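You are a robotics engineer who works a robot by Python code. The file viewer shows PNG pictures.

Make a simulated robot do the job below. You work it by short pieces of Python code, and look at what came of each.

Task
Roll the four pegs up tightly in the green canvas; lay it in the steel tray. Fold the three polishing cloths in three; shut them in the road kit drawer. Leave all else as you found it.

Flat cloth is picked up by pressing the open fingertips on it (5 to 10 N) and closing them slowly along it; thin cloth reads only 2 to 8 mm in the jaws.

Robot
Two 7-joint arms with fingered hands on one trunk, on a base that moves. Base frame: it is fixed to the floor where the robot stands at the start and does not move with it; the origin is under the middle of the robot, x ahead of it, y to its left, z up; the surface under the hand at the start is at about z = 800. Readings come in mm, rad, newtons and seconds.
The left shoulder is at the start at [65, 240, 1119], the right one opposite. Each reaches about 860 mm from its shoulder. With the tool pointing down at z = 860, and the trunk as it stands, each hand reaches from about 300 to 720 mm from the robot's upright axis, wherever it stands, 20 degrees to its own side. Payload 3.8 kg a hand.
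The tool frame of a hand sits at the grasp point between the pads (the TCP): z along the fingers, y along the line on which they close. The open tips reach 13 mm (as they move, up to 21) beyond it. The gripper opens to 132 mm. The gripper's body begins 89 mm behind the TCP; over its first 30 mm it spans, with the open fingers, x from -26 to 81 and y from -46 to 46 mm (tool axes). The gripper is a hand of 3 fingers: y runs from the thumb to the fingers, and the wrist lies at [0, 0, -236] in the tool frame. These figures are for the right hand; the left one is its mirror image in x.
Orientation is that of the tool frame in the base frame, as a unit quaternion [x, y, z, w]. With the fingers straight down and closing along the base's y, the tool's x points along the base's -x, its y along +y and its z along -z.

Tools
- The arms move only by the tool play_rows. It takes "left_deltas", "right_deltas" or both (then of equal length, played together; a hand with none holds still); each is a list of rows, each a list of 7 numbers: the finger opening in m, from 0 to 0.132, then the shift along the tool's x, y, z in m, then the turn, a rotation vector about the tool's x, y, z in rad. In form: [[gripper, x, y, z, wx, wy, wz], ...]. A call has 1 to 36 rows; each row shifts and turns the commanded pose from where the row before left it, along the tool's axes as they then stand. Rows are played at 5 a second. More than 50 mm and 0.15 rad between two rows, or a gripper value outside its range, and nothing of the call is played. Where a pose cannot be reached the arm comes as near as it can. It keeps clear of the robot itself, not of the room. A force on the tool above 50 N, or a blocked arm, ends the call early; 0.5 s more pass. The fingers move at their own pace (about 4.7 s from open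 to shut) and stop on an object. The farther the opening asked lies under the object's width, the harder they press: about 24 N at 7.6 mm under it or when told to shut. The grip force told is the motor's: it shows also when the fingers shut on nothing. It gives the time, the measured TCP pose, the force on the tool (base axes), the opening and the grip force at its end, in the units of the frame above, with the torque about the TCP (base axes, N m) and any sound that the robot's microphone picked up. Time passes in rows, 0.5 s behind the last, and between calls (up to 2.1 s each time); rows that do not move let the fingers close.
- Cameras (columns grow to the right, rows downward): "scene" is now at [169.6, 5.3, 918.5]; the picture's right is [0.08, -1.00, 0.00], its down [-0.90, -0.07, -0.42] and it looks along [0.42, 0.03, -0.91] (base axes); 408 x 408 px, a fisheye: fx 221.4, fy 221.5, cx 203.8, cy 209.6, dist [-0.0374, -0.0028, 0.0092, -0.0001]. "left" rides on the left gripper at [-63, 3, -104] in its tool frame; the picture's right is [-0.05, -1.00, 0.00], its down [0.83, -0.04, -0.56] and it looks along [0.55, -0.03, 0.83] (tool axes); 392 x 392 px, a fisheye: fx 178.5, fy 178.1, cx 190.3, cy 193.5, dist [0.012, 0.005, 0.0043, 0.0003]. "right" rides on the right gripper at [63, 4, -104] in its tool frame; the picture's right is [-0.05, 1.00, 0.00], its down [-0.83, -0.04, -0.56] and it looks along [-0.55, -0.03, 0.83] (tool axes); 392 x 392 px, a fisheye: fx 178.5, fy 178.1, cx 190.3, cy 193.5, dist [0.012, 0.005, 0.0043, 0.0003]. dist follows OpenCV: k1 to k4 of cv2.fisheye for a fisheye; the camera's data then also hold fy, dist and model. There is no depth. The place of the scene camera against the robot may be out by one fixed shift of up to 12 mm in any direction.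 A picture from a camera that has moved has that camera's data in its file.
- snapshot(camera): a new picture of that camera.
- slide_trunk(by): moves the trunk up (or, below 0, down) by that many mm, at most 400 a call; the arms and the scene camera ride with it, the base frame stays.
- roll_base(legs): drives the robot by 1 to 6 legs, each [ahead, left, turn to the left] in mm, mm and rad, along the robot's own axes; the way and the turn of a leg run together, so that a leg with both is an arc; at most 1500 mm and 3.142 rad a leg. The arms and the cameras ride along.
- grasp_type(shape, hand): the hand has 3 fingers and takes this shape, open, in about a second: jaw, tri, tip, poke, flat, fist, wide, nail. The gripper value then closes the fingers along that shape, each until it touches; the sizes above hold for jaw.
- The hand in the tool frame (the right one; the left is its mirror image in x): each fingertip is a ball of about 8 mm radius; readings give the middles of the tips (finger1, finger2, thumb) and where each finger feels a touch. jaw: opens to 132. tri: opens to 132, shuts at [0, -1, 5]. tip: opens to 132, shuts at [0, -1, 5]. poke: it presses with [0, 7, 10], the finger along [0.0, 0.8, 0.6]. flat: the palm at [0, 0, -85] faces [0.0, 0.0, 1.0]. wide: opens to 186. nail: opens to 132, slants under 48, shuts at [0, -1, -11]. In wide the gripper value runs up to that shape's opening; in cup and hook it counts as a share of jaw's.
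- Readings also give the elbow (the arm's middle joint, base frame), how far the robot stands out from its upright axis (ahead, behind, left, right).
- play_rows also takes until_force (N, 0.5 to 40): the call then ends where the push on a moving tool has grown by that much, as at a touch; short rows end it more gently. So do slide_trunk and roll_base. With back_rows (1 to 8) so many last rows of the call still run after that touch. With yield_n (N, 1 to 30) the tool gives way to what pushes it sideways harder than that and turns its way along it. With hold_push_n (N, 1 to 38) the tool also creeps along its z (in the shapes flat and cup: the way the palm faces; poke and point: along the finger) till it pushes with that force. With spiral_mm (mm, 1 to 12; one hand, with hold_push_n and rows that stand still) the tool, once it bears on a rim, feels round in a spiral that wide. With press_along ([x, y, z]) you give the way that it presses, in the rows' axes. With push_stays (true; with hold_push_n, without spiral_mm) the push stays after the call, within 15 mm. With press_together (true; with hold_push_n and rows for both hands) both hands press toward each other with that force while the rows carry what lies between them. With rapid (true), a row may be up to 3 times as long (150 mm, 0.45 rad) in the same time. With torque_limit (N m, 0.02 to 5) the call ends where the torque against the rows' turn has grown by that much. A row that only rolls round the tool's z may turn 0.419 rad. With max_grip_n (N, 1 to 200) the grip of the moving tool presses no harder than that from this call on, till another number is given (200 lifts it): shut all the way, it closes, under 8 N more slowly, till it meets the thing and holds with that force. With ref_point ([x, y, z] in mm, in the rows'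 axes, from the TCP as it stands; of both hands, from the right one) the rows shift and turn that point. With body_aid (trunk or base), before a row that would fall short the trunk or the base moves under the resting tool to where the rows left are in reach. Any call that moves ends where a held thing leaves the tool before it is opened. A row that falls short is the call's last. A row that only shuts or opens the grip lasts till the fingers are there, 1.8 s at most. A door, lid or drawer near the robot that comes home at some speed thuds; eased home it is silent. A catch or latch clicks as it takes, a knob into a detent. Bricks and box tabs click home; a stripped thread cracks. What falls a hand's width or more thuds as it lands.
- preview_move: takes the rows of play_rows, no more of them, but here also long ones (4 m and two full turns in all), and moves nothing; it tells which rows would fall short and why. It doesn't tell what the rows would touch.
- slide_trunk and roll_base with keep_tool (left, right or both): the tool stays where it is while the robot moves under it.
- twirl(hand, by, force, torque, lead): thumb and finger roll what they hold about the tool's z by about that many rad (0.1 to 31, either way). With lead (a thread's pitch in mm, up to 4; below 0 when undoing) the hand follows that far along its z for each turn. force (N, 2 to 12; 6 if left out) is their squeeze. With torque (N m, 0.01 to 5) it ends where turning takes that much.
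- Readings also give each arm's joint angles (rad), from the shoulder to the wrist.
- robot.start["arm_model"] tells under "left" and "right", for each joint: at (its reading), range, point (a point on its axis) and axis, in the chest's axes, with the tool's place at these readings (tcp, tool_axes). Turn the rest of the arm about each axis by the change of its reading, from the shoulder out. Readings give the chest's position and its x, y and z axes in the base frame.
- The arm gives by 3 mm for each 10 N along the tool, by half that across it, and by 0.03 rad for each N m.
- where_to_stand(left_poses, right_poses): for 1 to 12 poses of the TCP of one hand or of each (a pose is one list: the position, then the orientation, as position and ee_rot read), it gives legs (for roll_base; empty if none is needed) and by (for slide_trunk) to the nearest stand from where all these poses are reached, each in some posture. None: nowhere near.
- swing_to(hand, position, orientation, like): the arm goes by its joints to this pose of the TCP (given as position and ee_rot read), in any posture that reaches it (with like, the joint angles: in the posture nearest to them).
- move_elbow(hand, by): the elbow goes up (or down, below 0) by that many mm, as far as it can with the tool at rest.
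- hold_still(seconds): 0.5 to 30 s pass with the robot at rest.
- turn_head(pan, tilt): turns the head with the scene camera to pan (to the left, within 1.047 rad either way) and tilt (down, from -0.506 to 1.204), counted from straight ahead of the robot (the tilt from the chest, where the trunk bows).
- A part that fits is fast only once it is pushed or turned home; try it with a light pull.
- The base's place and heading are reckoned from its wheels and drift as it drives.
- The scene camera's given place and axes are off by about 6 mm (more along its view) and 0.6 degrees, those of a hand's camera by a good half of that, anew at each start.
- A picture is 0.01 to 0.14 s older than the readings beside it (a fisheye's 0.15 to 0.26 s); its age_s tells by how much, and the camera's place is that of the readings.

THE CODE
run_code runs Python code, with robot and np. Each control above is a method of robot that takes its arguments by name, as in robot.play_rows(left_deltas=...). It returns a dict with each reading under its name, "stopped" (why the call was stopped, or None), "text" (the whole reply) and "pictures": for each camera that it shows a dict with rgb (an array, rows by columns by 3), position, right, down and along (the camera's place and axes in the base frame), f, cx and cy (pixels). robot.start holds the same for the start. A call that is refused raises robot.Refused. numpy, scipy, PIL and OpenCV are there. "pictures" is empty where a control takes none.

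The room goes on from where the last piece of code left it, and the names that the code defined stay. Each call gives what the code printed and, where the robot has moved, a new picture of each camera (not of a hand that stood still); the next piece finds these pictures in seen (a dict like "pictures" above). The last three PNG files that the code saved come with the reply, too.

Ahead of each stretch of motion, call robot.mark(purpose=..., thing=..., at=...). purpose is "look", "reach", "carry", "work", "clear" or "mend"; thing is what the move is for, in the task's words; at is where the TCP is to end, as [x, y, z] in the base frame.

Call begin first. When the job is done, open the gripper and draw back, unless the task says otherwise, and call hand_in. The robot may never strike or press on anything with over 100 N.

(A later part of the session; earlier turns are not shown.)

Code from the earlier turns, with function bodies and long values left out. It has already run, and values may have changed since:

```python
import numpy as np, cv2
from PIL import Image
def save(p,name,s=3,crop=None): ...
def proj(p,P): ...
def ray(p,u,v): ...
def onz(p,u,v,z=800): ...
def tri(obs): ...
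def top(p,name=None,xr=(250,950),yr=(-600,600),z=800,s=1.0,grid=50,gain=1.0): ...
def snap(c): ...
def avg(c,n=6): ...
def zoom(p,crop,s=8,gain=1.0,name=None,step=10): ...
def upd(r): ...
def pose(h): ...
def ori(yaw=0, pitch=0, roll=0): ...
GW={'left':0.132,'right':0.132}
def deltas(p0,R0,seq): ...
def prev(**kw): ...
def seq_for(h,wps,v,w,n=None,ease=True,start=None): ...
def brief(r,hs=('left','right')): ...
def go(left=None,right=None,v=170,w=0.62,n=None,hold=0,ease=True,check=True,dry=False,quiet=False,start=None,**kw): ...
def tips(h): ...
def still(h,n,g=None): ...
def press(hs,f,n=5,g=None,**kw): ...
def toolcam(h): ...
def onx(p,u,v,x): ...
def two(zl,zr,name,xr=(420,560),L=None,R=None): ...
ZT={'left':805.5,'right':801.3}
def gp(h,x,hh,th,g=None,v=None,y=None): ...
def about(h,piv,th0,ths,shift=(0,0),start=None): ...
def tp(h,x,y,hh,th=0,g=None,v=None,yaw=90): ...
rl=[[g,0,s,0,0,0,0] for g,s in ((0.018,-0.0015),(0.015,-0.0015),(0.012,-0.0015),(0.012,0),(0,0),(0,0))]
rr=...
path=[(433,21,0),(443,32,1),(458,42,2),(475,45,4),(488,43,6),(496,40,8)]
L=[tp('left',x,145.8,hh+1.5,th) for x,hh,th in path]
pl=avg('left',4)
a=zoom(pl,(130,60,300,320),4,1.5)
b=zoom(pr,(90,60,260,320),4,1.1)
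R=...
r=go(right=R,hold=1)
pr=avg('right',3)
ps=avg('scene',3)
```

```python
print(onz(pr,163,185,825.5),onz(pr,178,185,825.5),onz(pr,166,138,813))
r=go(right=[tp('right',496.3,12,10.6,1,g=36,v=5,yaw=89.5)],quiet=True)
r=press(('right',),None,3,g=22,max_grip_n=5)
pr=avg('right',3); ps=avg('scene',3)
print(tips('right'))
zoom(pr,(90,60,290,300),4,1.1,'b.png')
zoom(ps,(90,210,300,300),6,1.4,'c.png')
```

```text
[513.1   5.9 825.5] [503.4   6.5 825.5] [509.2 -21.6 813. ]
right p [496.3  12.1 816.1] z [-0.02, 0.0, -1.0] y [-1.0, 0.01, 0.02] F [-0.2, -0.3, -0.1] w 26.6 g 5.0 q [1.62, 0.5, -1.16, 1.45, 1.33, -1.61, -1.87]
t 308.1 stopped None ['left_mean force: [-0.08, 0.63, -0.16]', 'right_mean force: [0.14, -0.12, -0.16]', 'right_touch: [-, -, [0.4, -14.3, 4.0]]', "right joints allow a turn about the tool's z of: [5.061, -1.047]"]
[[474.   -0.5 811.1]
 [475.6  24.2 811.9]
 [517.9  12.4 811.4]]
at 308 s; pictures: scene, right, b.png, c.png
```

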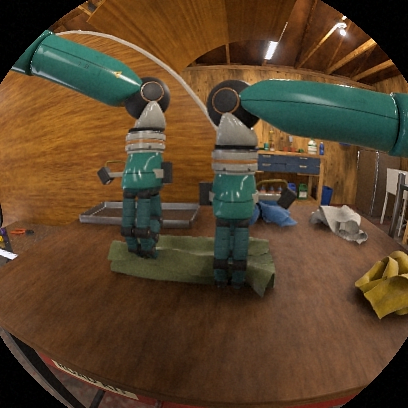

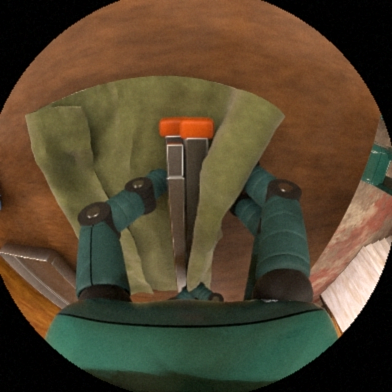

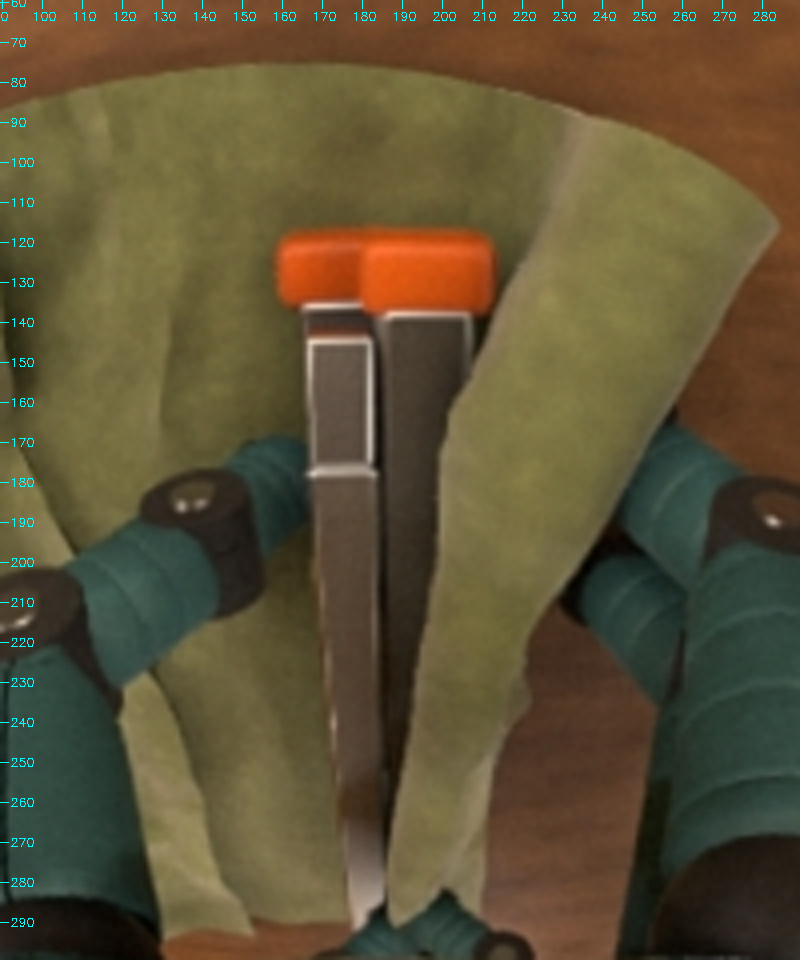

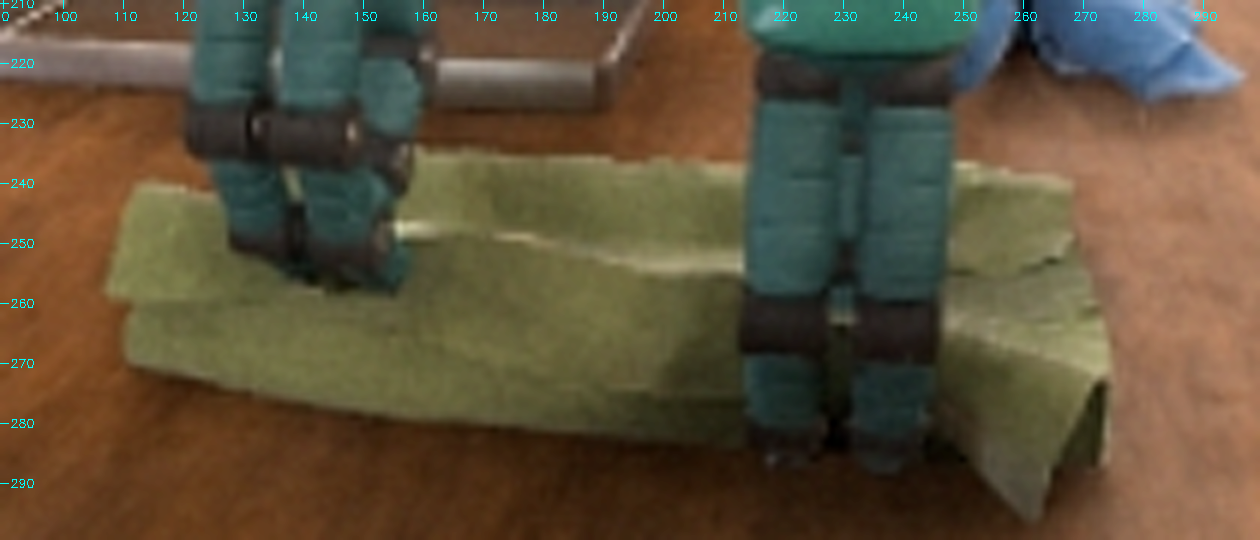

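```python
robot.mark(purpose='work',thing='lead the near flap over the four pegs',at=[492,12,864])
R=[tp('right',496,12,11.5,0,g=35,v=2.5,yaw=89.5),tp('right',495,12,38,0,g=35,v=50,yaw=89.5),tp('right',492,12,58,0,g=14,v=28,yaw=89.5)]
r=go(right=R,hold=1)
pr=avg('right',3); ps=avg('scene',3)
print(tips('right'))
zoom(pr,(90,60,290,300),4,1.1,'b.png')
zoom(ps,(90,210,300,300),6,1.4,'c.png')
```

```text
right p [492.6  12.6 864.1] z [0.0, -0.0, -1.0] y [-1.0, 0.01, -0.0] F [0.3, 0.0, -0.3] w 15.7 g 4.9 q [1.68, 0.52, -1.11, 1.52, 1.37, -1.68, -1.82]
t 310.9 stopped None ["right joints allow a turn about the tool's z of: [4.887, -1.047]"]
[[479.7   1.  859.9]
 [477.6  24.4 860.4]
 [505.1  12.4 861.6]]
at 311 s; pictures: scene, right, b.png, c.png
```

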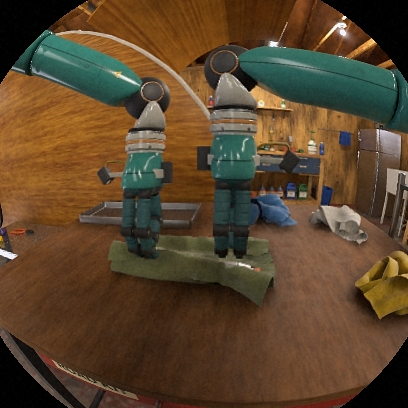

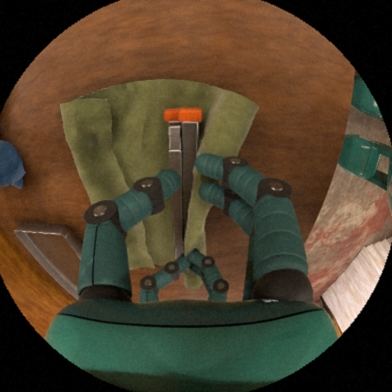

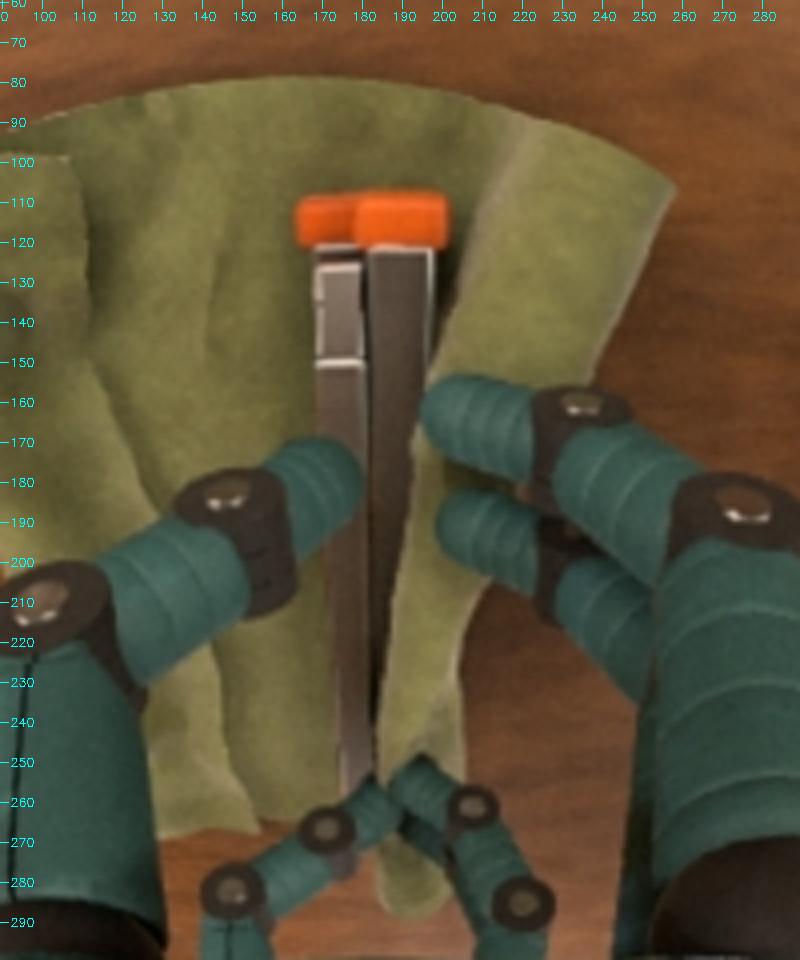

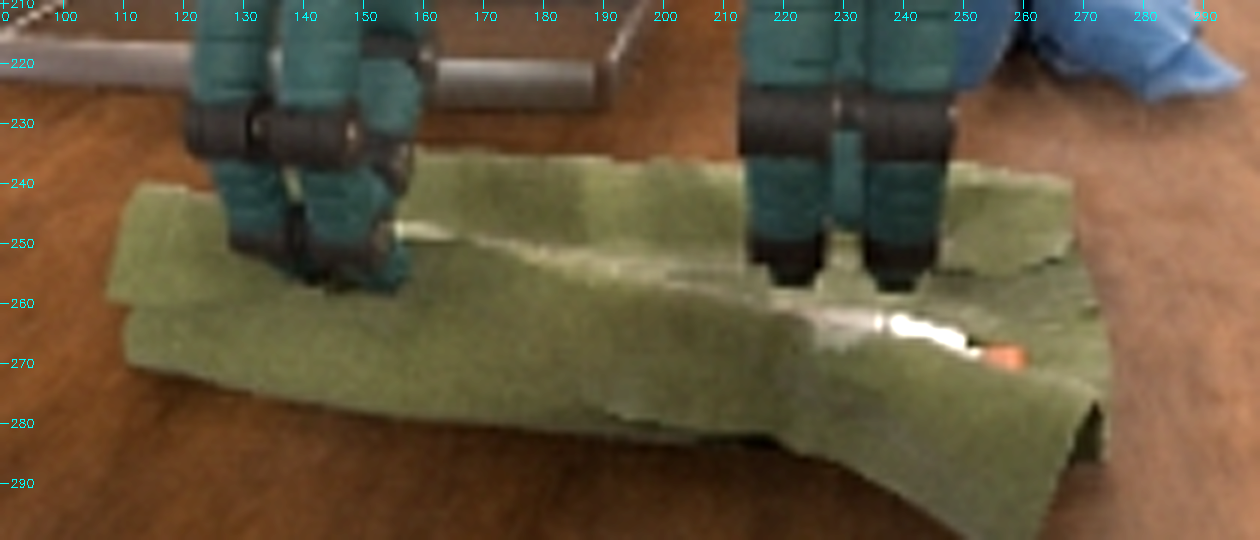

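```python
robot.mark(purpose='mend',thing='the near edge that slid off the right fingers',at=[424,10,846])
L=[tp('left',x,145.8,hh,th) for x,hh,th in [(484,45,5),(466,45,3),(448,36,1),(435,23,0),(430,14,0)]]
R=[tp('right',480,11,62,0,g=25,yaw=89.5),tp('right',445,10,58,0,g=25,yaw=89.5),tp('right',424,10,42,0,g=25,yaw=89.5)]
r=go(left=L,right=R,v=70,hold=1)
pl=avg('left',3); pr=avg('right',4); ps=avg('scene',3)
two(807,803,'a.png',xr=(370,540),L=pl,R=pr)
zoom(pr,(70,60,290,300),4,1.1,'b.png')
zoom(ps,(70,220,290,345),6,1.4,'c.png')
```

```text
left p [429.2 146.3 823.9] z [-0.01, 0.0, -1.0] y [-1.0, -0.0, 0.01] F [0.8, 0.1, 0.1] w 5.0 g 10.2 q [2.18, 1.0, -2.06, 2.02, -1.44, 0.93, 1.33]
right p [423.8   9.9 847.4] z [0.0, -0.0, -1.0] y [-1.0, 0.01, -0.0] F [0.3, -0.2, -0.3] w 25.5 g 0.2 q [1.62, 0.56, -1.15, 1.79, 1.36, -1.68, -1.6]
t 312.9 stopped None ["left joints allow a turn about the tool's z of: [4.363, -1.92]", "right joints allow a turn about the tool's z of: [4.712, -1.396]"]
at 313 s; pictures: scene, right, left, a.png, b.png, c.png
```

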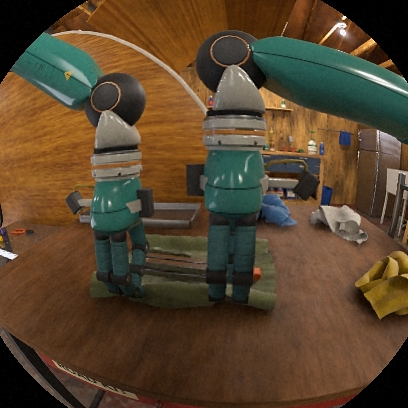

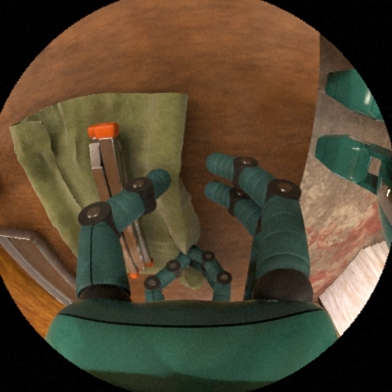

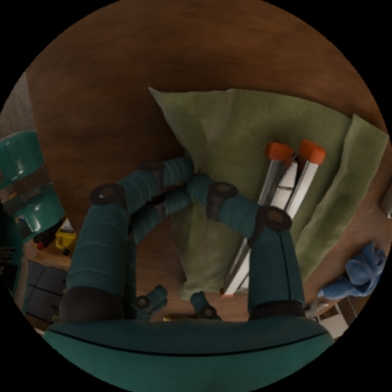

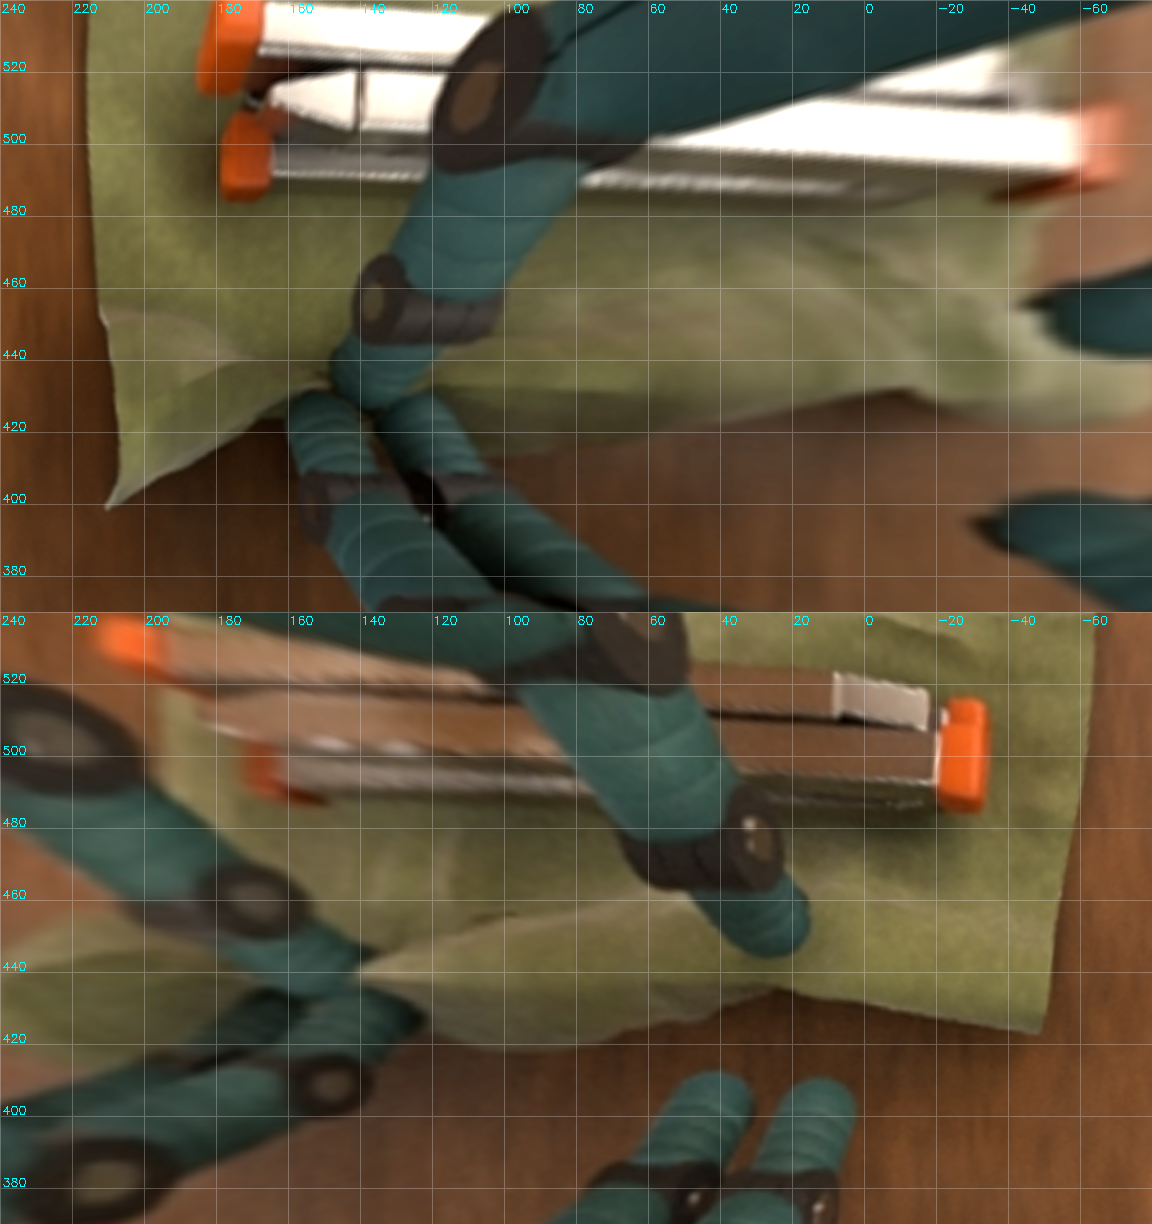

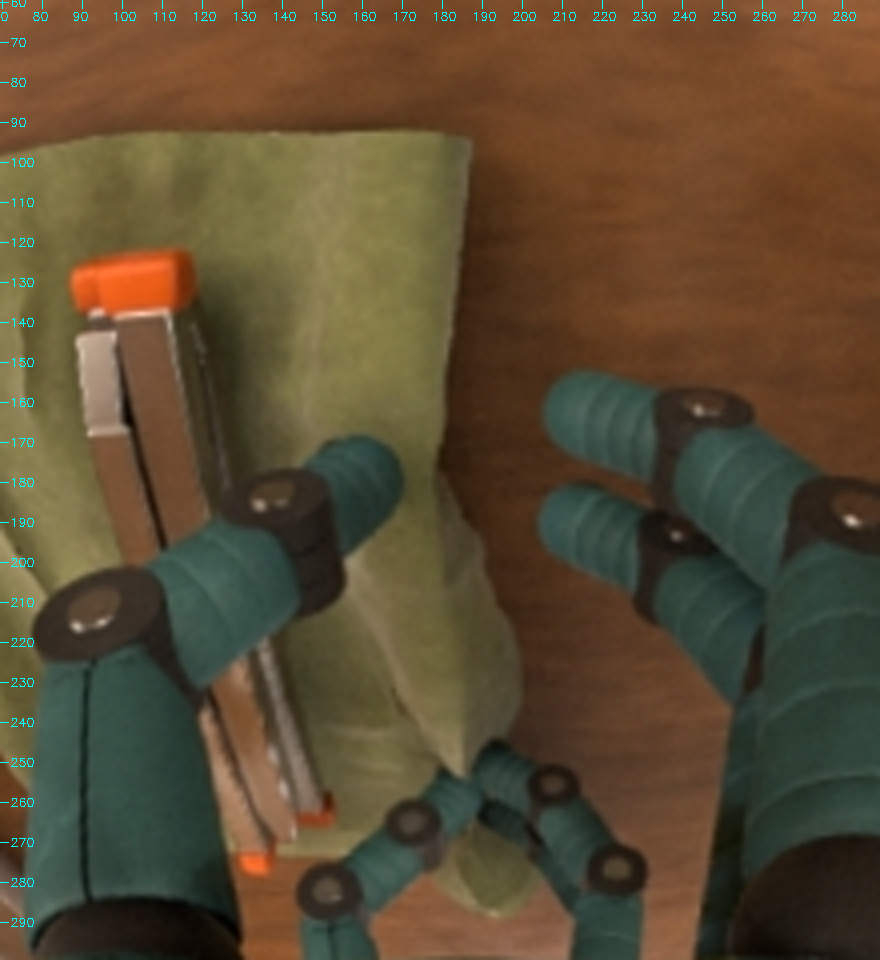

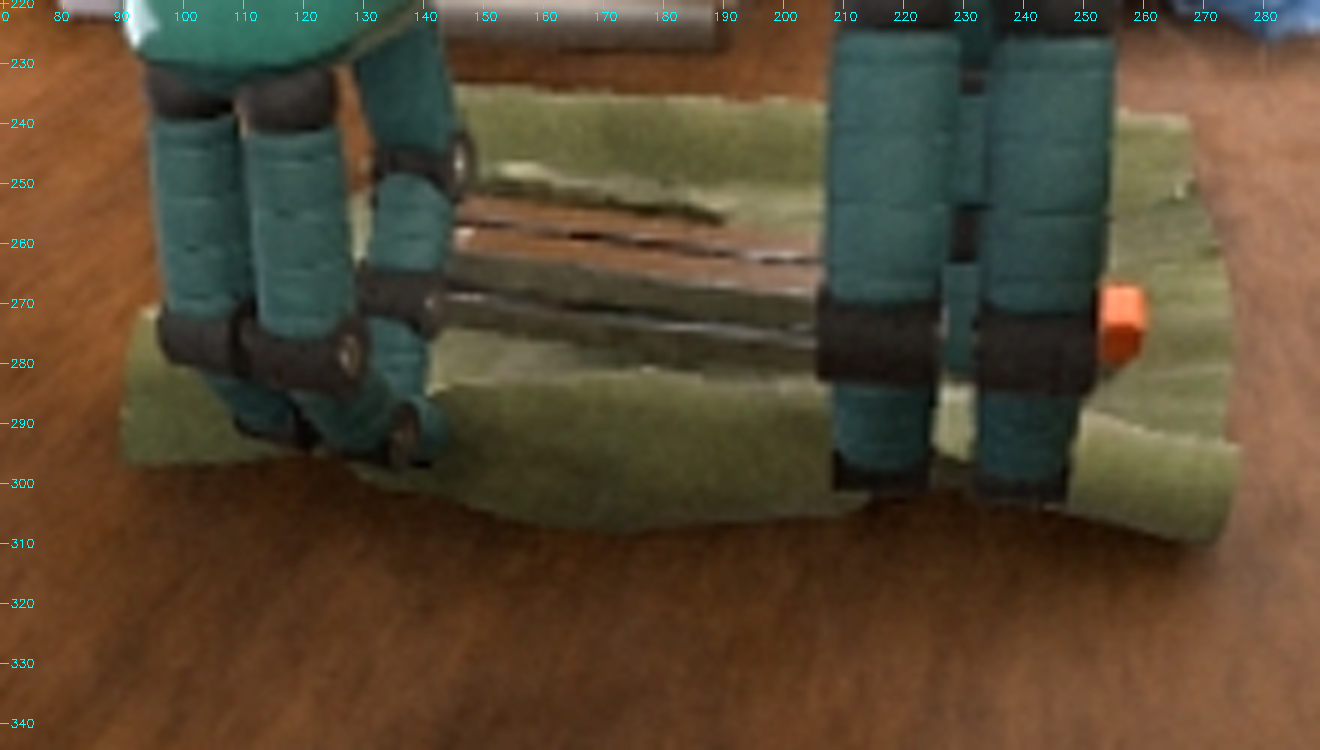

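```python
robot.mark(purpose='mend',thing='the stack of pegs, 13 mm farther from the edge',at=[511,42,817])
r=go(right=[tp('right',460,28,50,0,g=40,yaw=89.5),tp('right',496,42,42,0,g=40,yaw=89.3),tp('right',497.5,42,11.5,0.5,g=38,v=50,yaw=89.3)],v=90,quiet=True)
r=press(('right',),None,3,g=18,max_grip_n=7); print(tips('right'))
r=go(right=[tp('right',510.5,42,11.5,0.5,yaw=89.8)],v=20,hold=1)
r=press(('right',),None,2,g=36)
robot.mark(purpose='reach',thing='the near edge of the green canvas',at=[434,10,845])
r=go(right=[tp('right',510.5,42,40,0,g=36,v=60,yaw=89.5),tp('right',475,26,50,0,g=24,yaw=89.5),tp('right',434,10,40,0,g=20,yaw=89.5)],v=100,hold=1,max_grip_n=10)
pl=avg('left',3); pr=avg('right',4); ps=avg('scene',3)
two(807,803,'a.png',xr=(390,570),L=pl,R=pr)
zoom(pr,(70,60,290,300),4,1.1,'b.png')
zoom(ps,(70,220,290,345),6,1.4,'c.png')
```

```text
right p [497.5  42.1 817.3] z [-0.01, 0.0, -1.0] y [-1.0, 0.01, 0.01] F [0.1, -0.6, -0.9] w 25.5 g 7.0 q [1.65, 0.41, -1.17, 1.37, 1.32, -1.6, -1.86]
t 320.9 stopped None ['left_mean force: [0.67, 0.23, 0.12]', 'right_mean force: [0.2, -0.5, -0.77]', 'right_touch: [[12.6, 14.6, 4.8], [-11.2, 13.9, 4.5], [0.3, -12.8, 3.9]]', "right joints allow a turn about the tool's z of: [5.061, -1.047]"]
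[[477.2  29.9 812.4]
 [478.6  54.3 813. ]
 [517.6  41.6 812.7]]
right p [510.6  41.6 817.6] z [-0.01, 0.0, -1.0] y [-1.0, 0.01, 0.01] F [-0.4, 0.2, -0.6] w 25.5 g 6.7 q [1.66, 0.4, -1.17, 1.31, 1.33, -1.59, -1.92]
t 322.7 stopped None ['right_touch: [[12.6, 13.2, 4.5], [-11.2, 13.1, 5.4], [-0.2, -13.8, 3.8]]', "right joints allow a turn about the tool's z of: [5.061, -1.047]"]
right p [510.6  41.5 817.5] z [-0.01, 0.0, -1.0] y [-1.0, 0.01, 0.01] F [0.0, -0.6, -0.3] w 35.3 g 0.1 q [1.66, 0.4, -1.17, 1.31, 1.33, -1.59, -1.91]
t 324.1 stopped None ['left_mean force: [0.57, 0.28, 0.13]', 'right_mean force: [0.19, -0.2, -0.2]', "right joints allow a turn about the tool's z of: [5.061, -1.047]"]
right p [433.7   9.7 845. ] z [0.0, -0.0, -1.0] y [-1.0, 0.01, -0.0] F [0.5, -0.3, -0.5] w 21.3 g 0.0 q [1.62, 0.56, -1.15, 1.76, 1.36, -1.67, -1.64]
t 326.4 stopped None ["right joints allow a turn about the tool's z of: [4.712, -1.396]"]
at 326 s; pictures: scene, right, a.png, b.png, c.png
```

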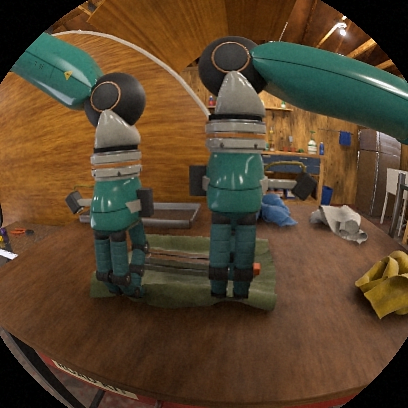

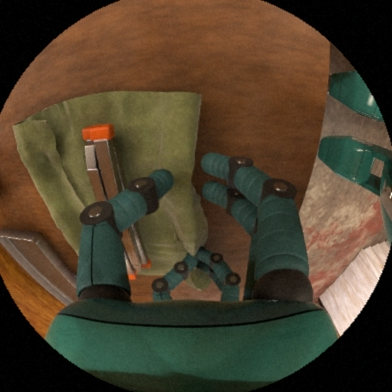

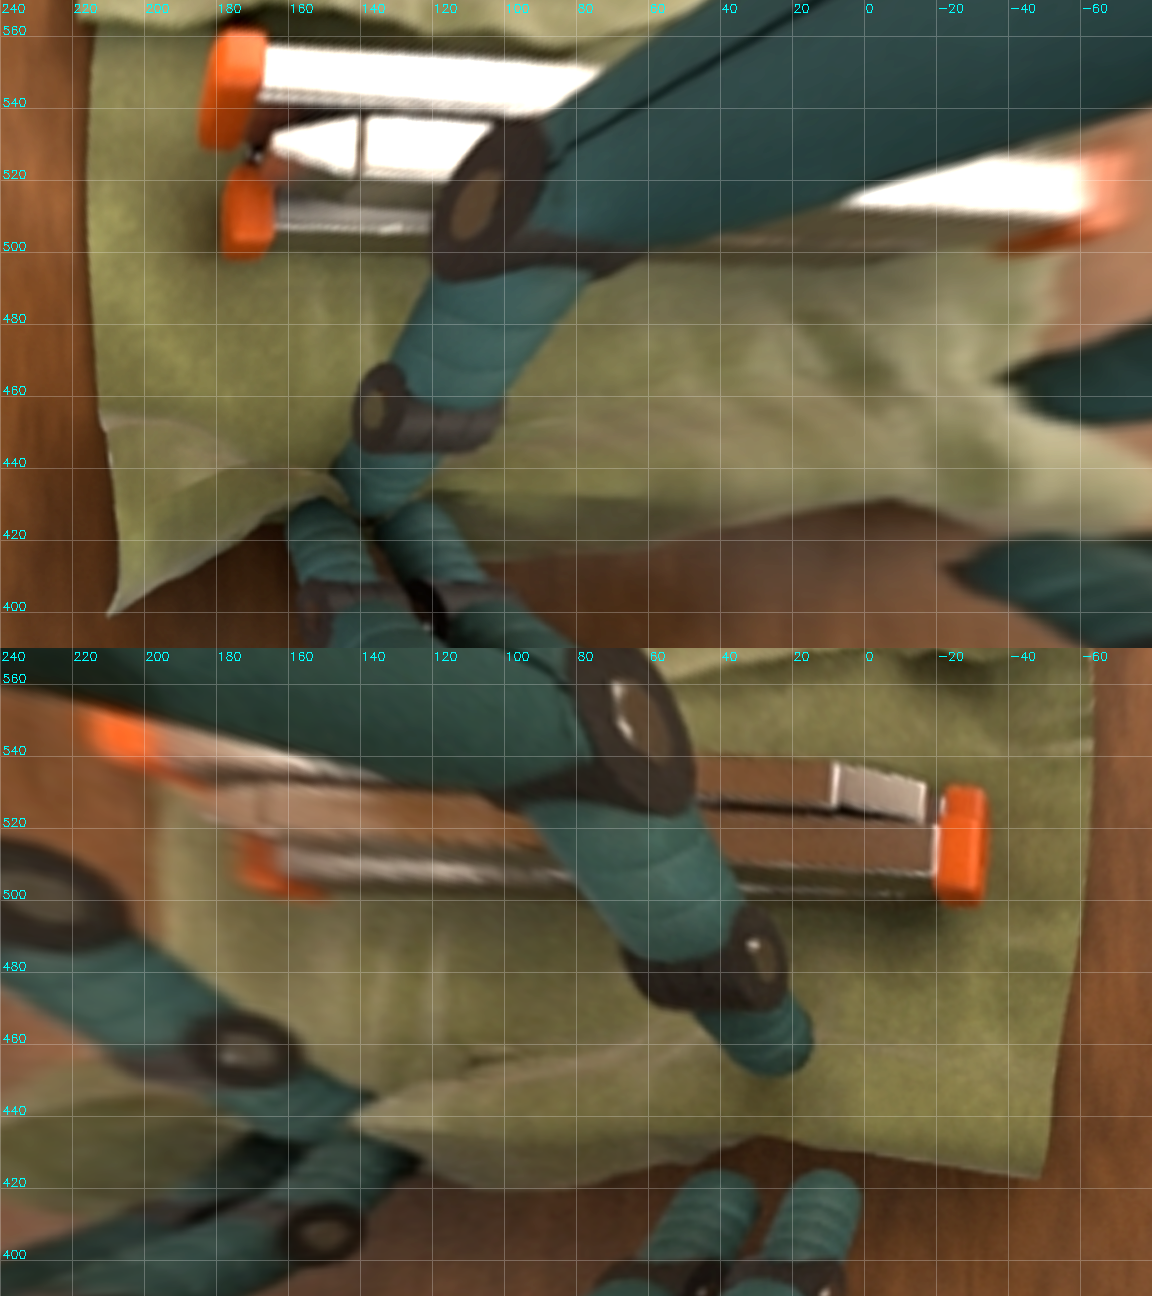

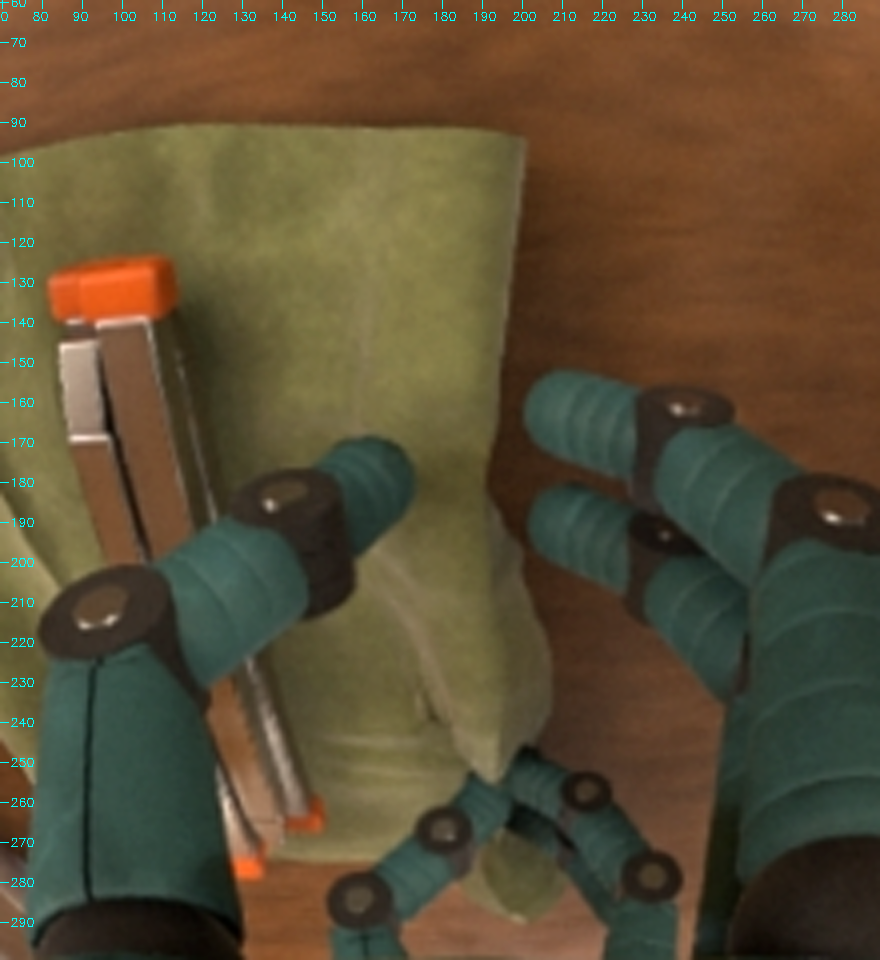

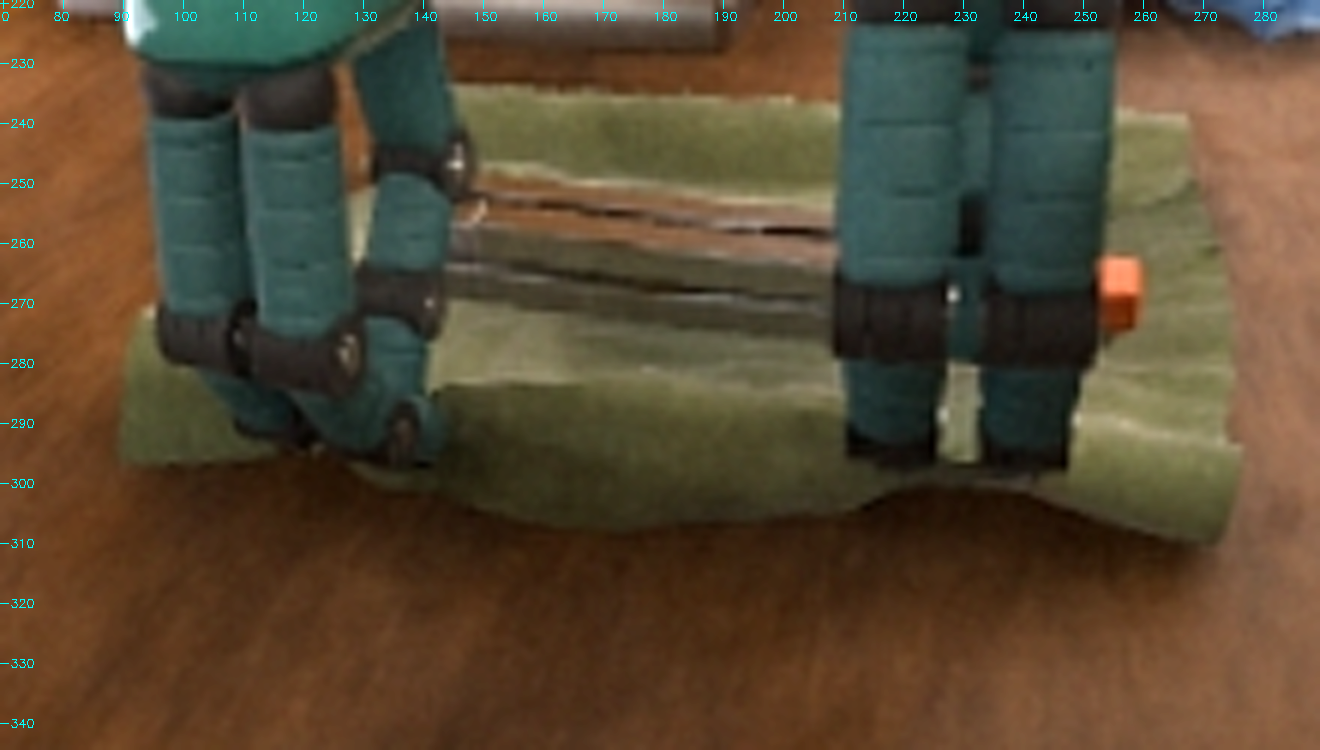

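```python
robot.mark(purpose='work',thing='pinch up the near edge of the green canvas',at=[439,8,815])
r=go(right=[([432,8,830],ori(89,0),21),([432,8,817.5],ori(89,0.5),21,40)],v=60,quiet=True)
r=press(('right',),6,5)
pr=avg('right',2); a=zoom(pr,(100,70,270,260),3.6,1.1)
rr=[[g,0,s,0,w,0,0] for g,s,w in ((0.018,-0.002,-0.005),(0.015,-0.002,-0.01),(0.012,-0.002,-0.02),(0.012,0,-0.01),(0,0,0),(0,0,0))]
r=upd(robot.play_rows(right_deltas=rr,hold_push_n=6,max_grip_n=10)); brief(r,('right',)); GW['right']=0
print(tips('right'))
pr=avg('right',3); b=zoom(pr,(100,70,270,260),3.6,1.1)
Image.fromarray(np.hstack([a,b])).save('b.png')
```

```text
right p [432.4   8.9 814.7] z [0.0, -0.0, -1.0] y [-1.0, 0.02, -0.0] F [0.8, -1.8, 7.2] w 21.6 g 0.1 q [1.58, 0.55, -1.18, 1.74, 1.31, -1.63, -1.64]
t 329.0 stopped None ['left_mean force: [0.51, 0.11, 0.03]', 'right_mean force: [0.43, -1.0, 4.54]', "right joints allow a turn about the tool's z of: [4.712, -1.396]"]
right p [439.2   8.5 812.2] z [-0.05, 0.0, -1.0] y [-1.0, 0.02, 0.05] F [2.3, -0.7, 5.8] w 10.1 g 10.1 q [1.58, 0.54, -1.17, 1.67, 1.35, -1.63, -1.7]
t 331.0 stopped None ['left_mean force: [0.43, 0.24, 0.08]', 'right_mean force: [2.25, -0.52, 5.68]', "right joints allow a turn about the tool's z of: [4.887, -1.222]"]
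[[430.6  -3.4 809.4]
 [431.4  20.9 809.3]
 [445.9   8.4 811. ]]
at 331 s; pictures: scene, right, b.png
```

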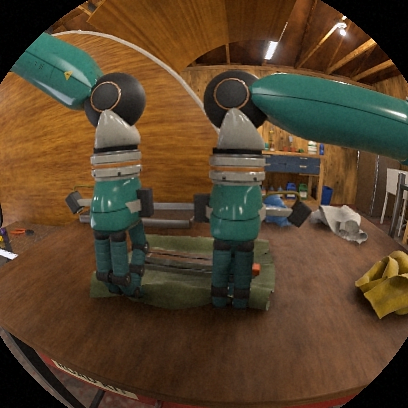

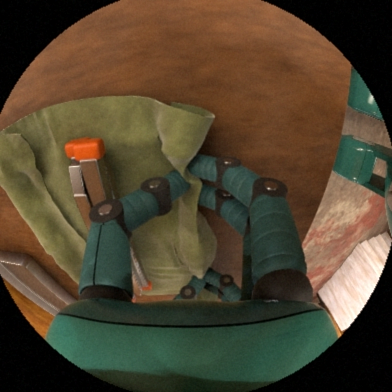

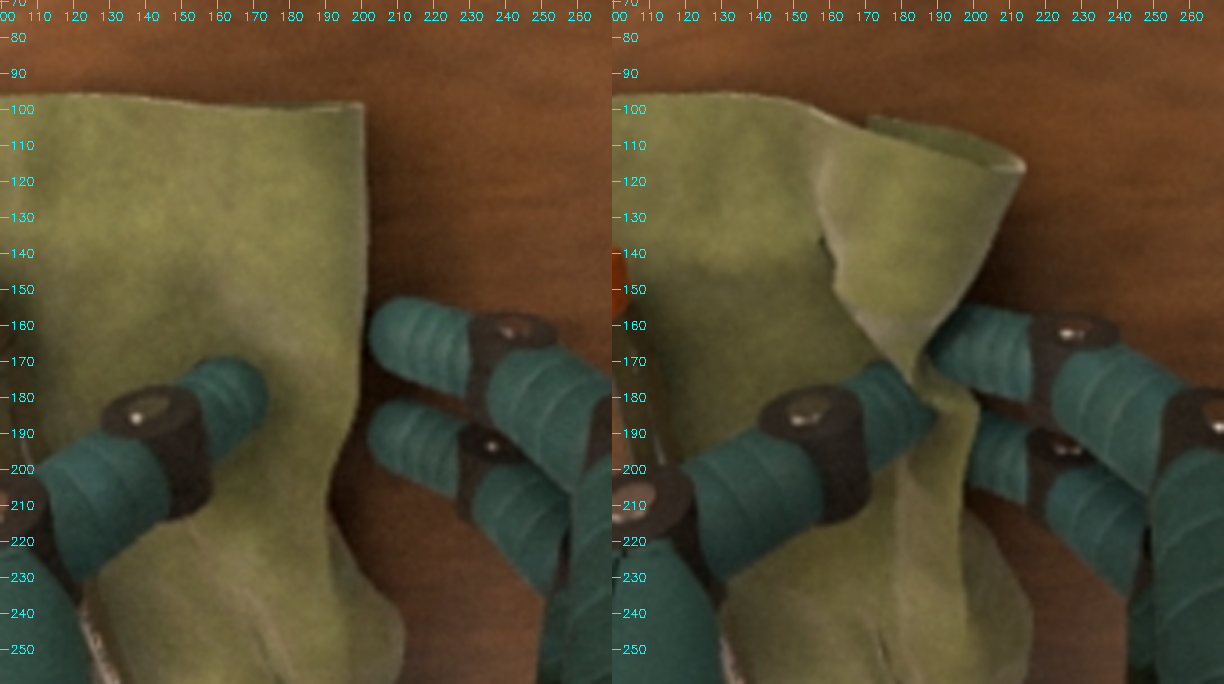

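```python
robot.mark(purpose='work',thing='lead the near flap over the four pegs',at=[530,146,848])
L=[tp('left',x,146,hh+1.5,th) for x,hh,th in [(435,24,0),(447,40,1),(465,52,3),(488,57,5),(508,53,8),(522,43,11),(529,38,12)]]
R=[tp('right',x,9,hh+1,th,yaw=89.3) for x,hh,th in [(443,22,3),(453,35,3),(469,46,4),(488,51,6),(504,47,8),(515,41,11),(520,38,12)]]
r=go(left=L,right=R,v=75,hold=1)
print(tips('left'),tips('right'))
pl=avg('left',4); pr=avg('right',4); ps=avg('scene',4)
two(829,825,'a.png',xr=(470,590),L=pl,R=pr)
a=zoom(pl,(110,60,280,320),4,1.5); b=zoom(pr,(100,60,270,320),4,1.1)
Image.fromarray(np.hstack([a,b])).save('b.png')
zoom(ps,(90,210,300,300),6,1.4,'c.png')
```

```text
left p [530.  145.5 850.3] z [-0.2, -0.0, -0.98] y [-0.98, 0.0, 0.2] F [0.0, 0.7, 0.1] w 5.0 g 10.1 q [2.07, 0.83, -1.92, 1.37, -1.03, 1.26, 0.77]
right p [519.9   8.1 841.5] z [-0.21, 0.0, -0.98] y [-0.98, 0.01, 0.21] F [0.1, -0.2, 0.0] w 5.0 g 10.1 q [1.69, 0.41, -1.11, 1.11, 1.5, -1.71, -2.1]
t 333.6 stopped None ["left joints allow a turn about the tool's z of: [3.84, -2.443]", "right joints allow a turn about the tool's z of: [5.061, -0.873]"]
[[523.6 157.3 848.1]
 [522.7 133.5 848.3]
 [535.4 145.2 847.7]] [[512.1  -3.8 839.3]
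 [512.2  20.7 839.3]
 [525.1   8.5 837.7]]
at 334 s; pictures: scene, right, left, a.png, b.png, c.png
```

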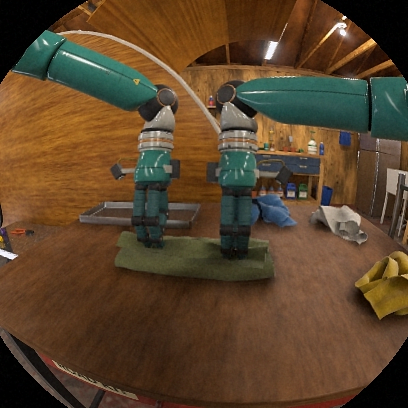

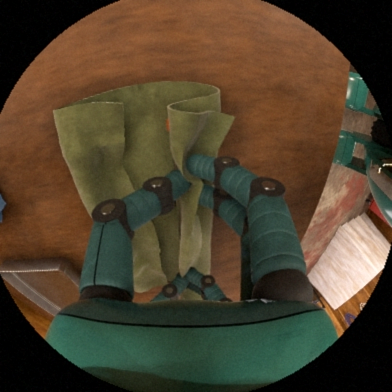

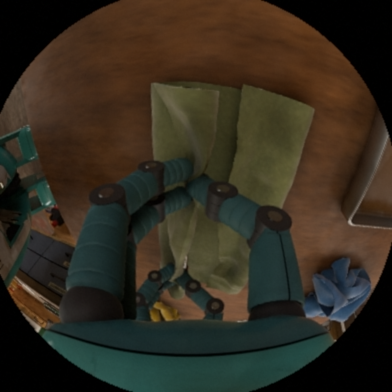

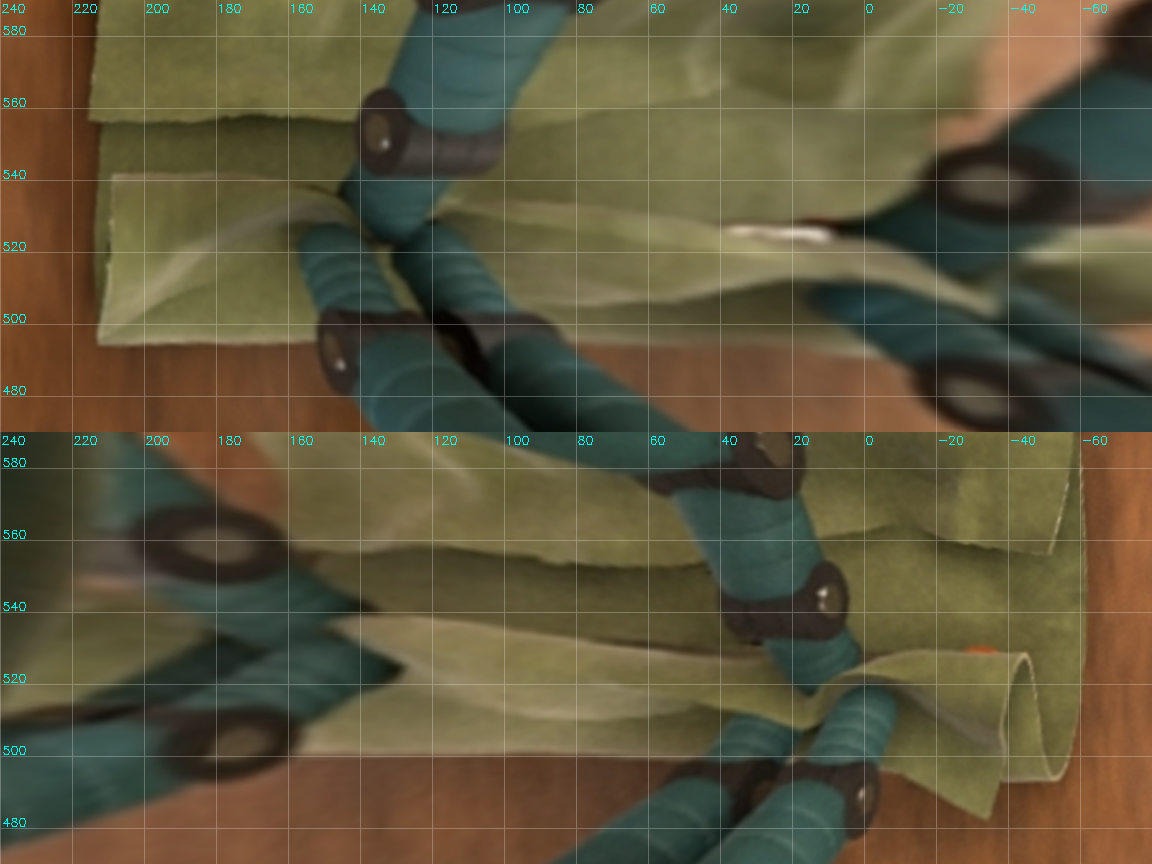

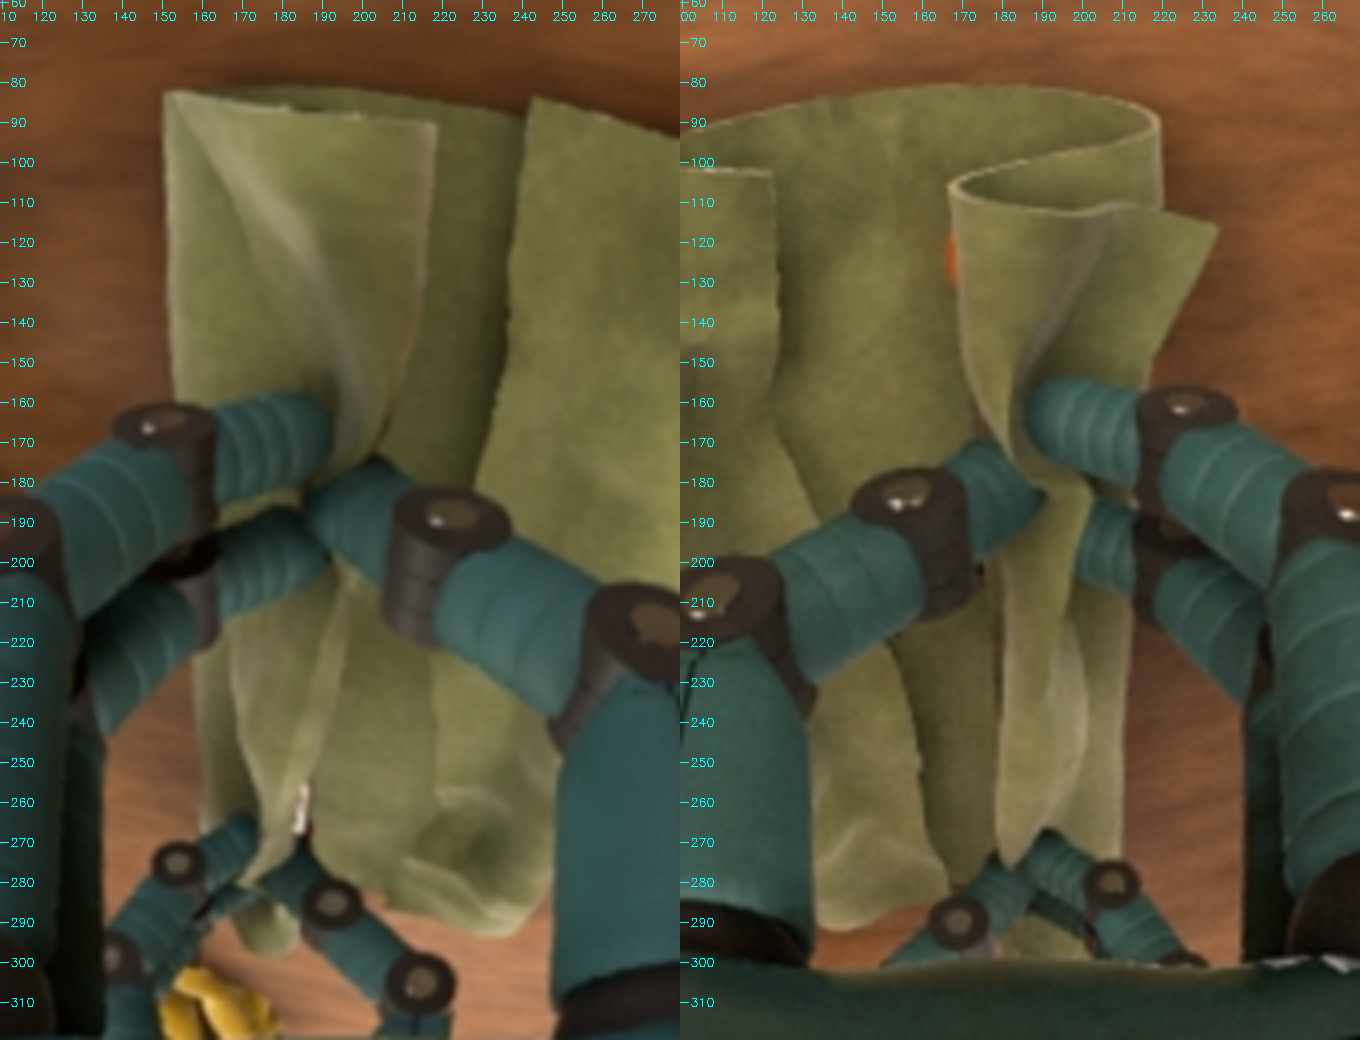

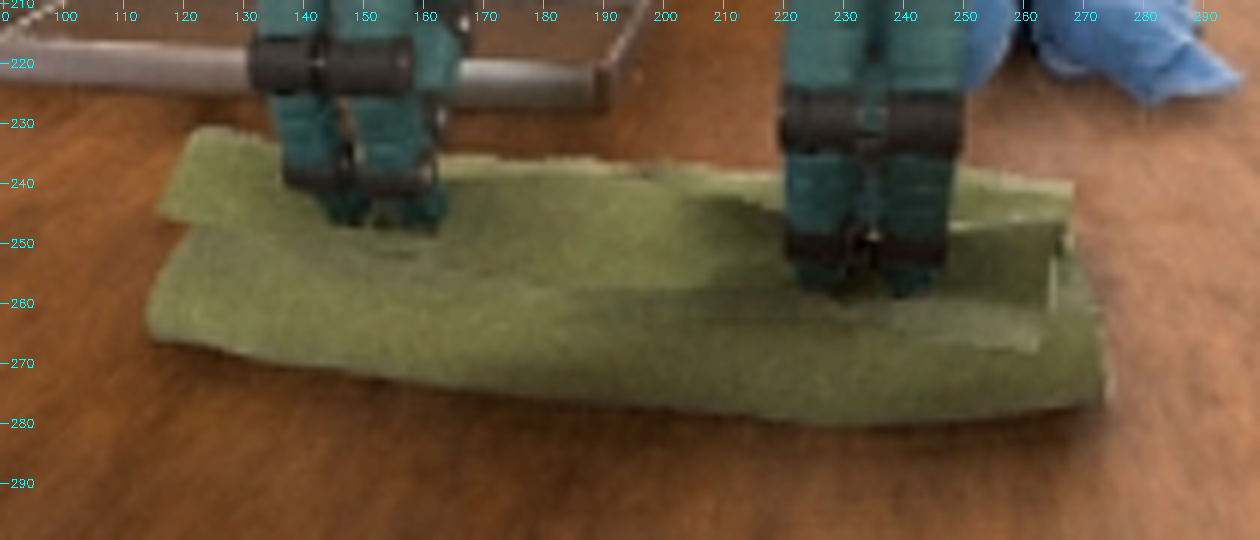

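```python
def ftp(h,xf,y,hh,th,g,v=None,yaw=90):
    Rr=ori(yaw,th); c=np.array([xf,y,ZT[h]+hh]); p=c-Rr.apply([0,g/2+8.5,5.0])
    return (p,Rr,g) if v is None else (p,Rr,g,v)
robot.mark(purpose='work',thing='wipe the flap down the far side of the pegs',at=[566,146,836])
L=[ftp('left',521,145.5,41,12,10,8),ftp('left',524,146,38,11,22,12),ftp('left',534,147,35,9,24,30),ftp('left',546,148,29,6,24,30)]
R=[ftp('right',510,8.3,37,12,10,8),ftp('right',514,9,36,11,22,12),ftp('right',530,12,34.5,9,24,35),ftp('right',544,16,28,6,24,35)]
r=go(left=L,right=R,hold=2)
print(tips('left'),tips('right'))
pl=avg('left',4); pr=avg('right',4); ps=avg('scene',4)
two(825,821,'a.png',xr=(470,630),L=pl,R=pr)
a=zoom(pl,(80,60,250,320),4,1.5); b=zoom(pr,(130,60,300,320),4,1.1)
Image.fromarray(np.hstack([a,b])).save('b.png')
zoom(ps,(90,210,300,300),6,1.4,'c.png')
```

```text
left p [567.7 148.5 837.3] z [-0.11, 0.0, -0.99] y [-0.99, -0.0, 0.11] F [0.1, 0.5, -0.1] w 24.4 g 0.0 q [2.04, 0.79, -1.92, 1.27, -1.09, 1.21, 0.74]
right p [565.1  16.3 831.2] z [-0.11, -0.0, -0.99] y [-0.99, 0.0, 0.11] F [0.1, -0.2, 0.0] w 24.6 g 0.1 q [1.74, 0.34, -1.13, 0.92, 1.42, -1.63, -2.22]
t 336.9 stopped None ['left_mean force: [0.1, 0.6, -0.03]', 'right_mean force: [0.08, -0.3, -0.19]', "left joints allow a turn about the tool's z of: [3.84, -2.443]", "right joints allow a turn about the tool's z of: [5.236, -0.698]"]
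[[547.2 161.  835.4]
 [546.7 136.6 834.7]
 [588.4 148.2 831.1]] [[545.3   4.5 828.3]
 [545.1  28.9 828.3]
 [585.9  16.  824.6]]
at 337 s; pictures: scene, right, left, a.png, b.png, c.png
```

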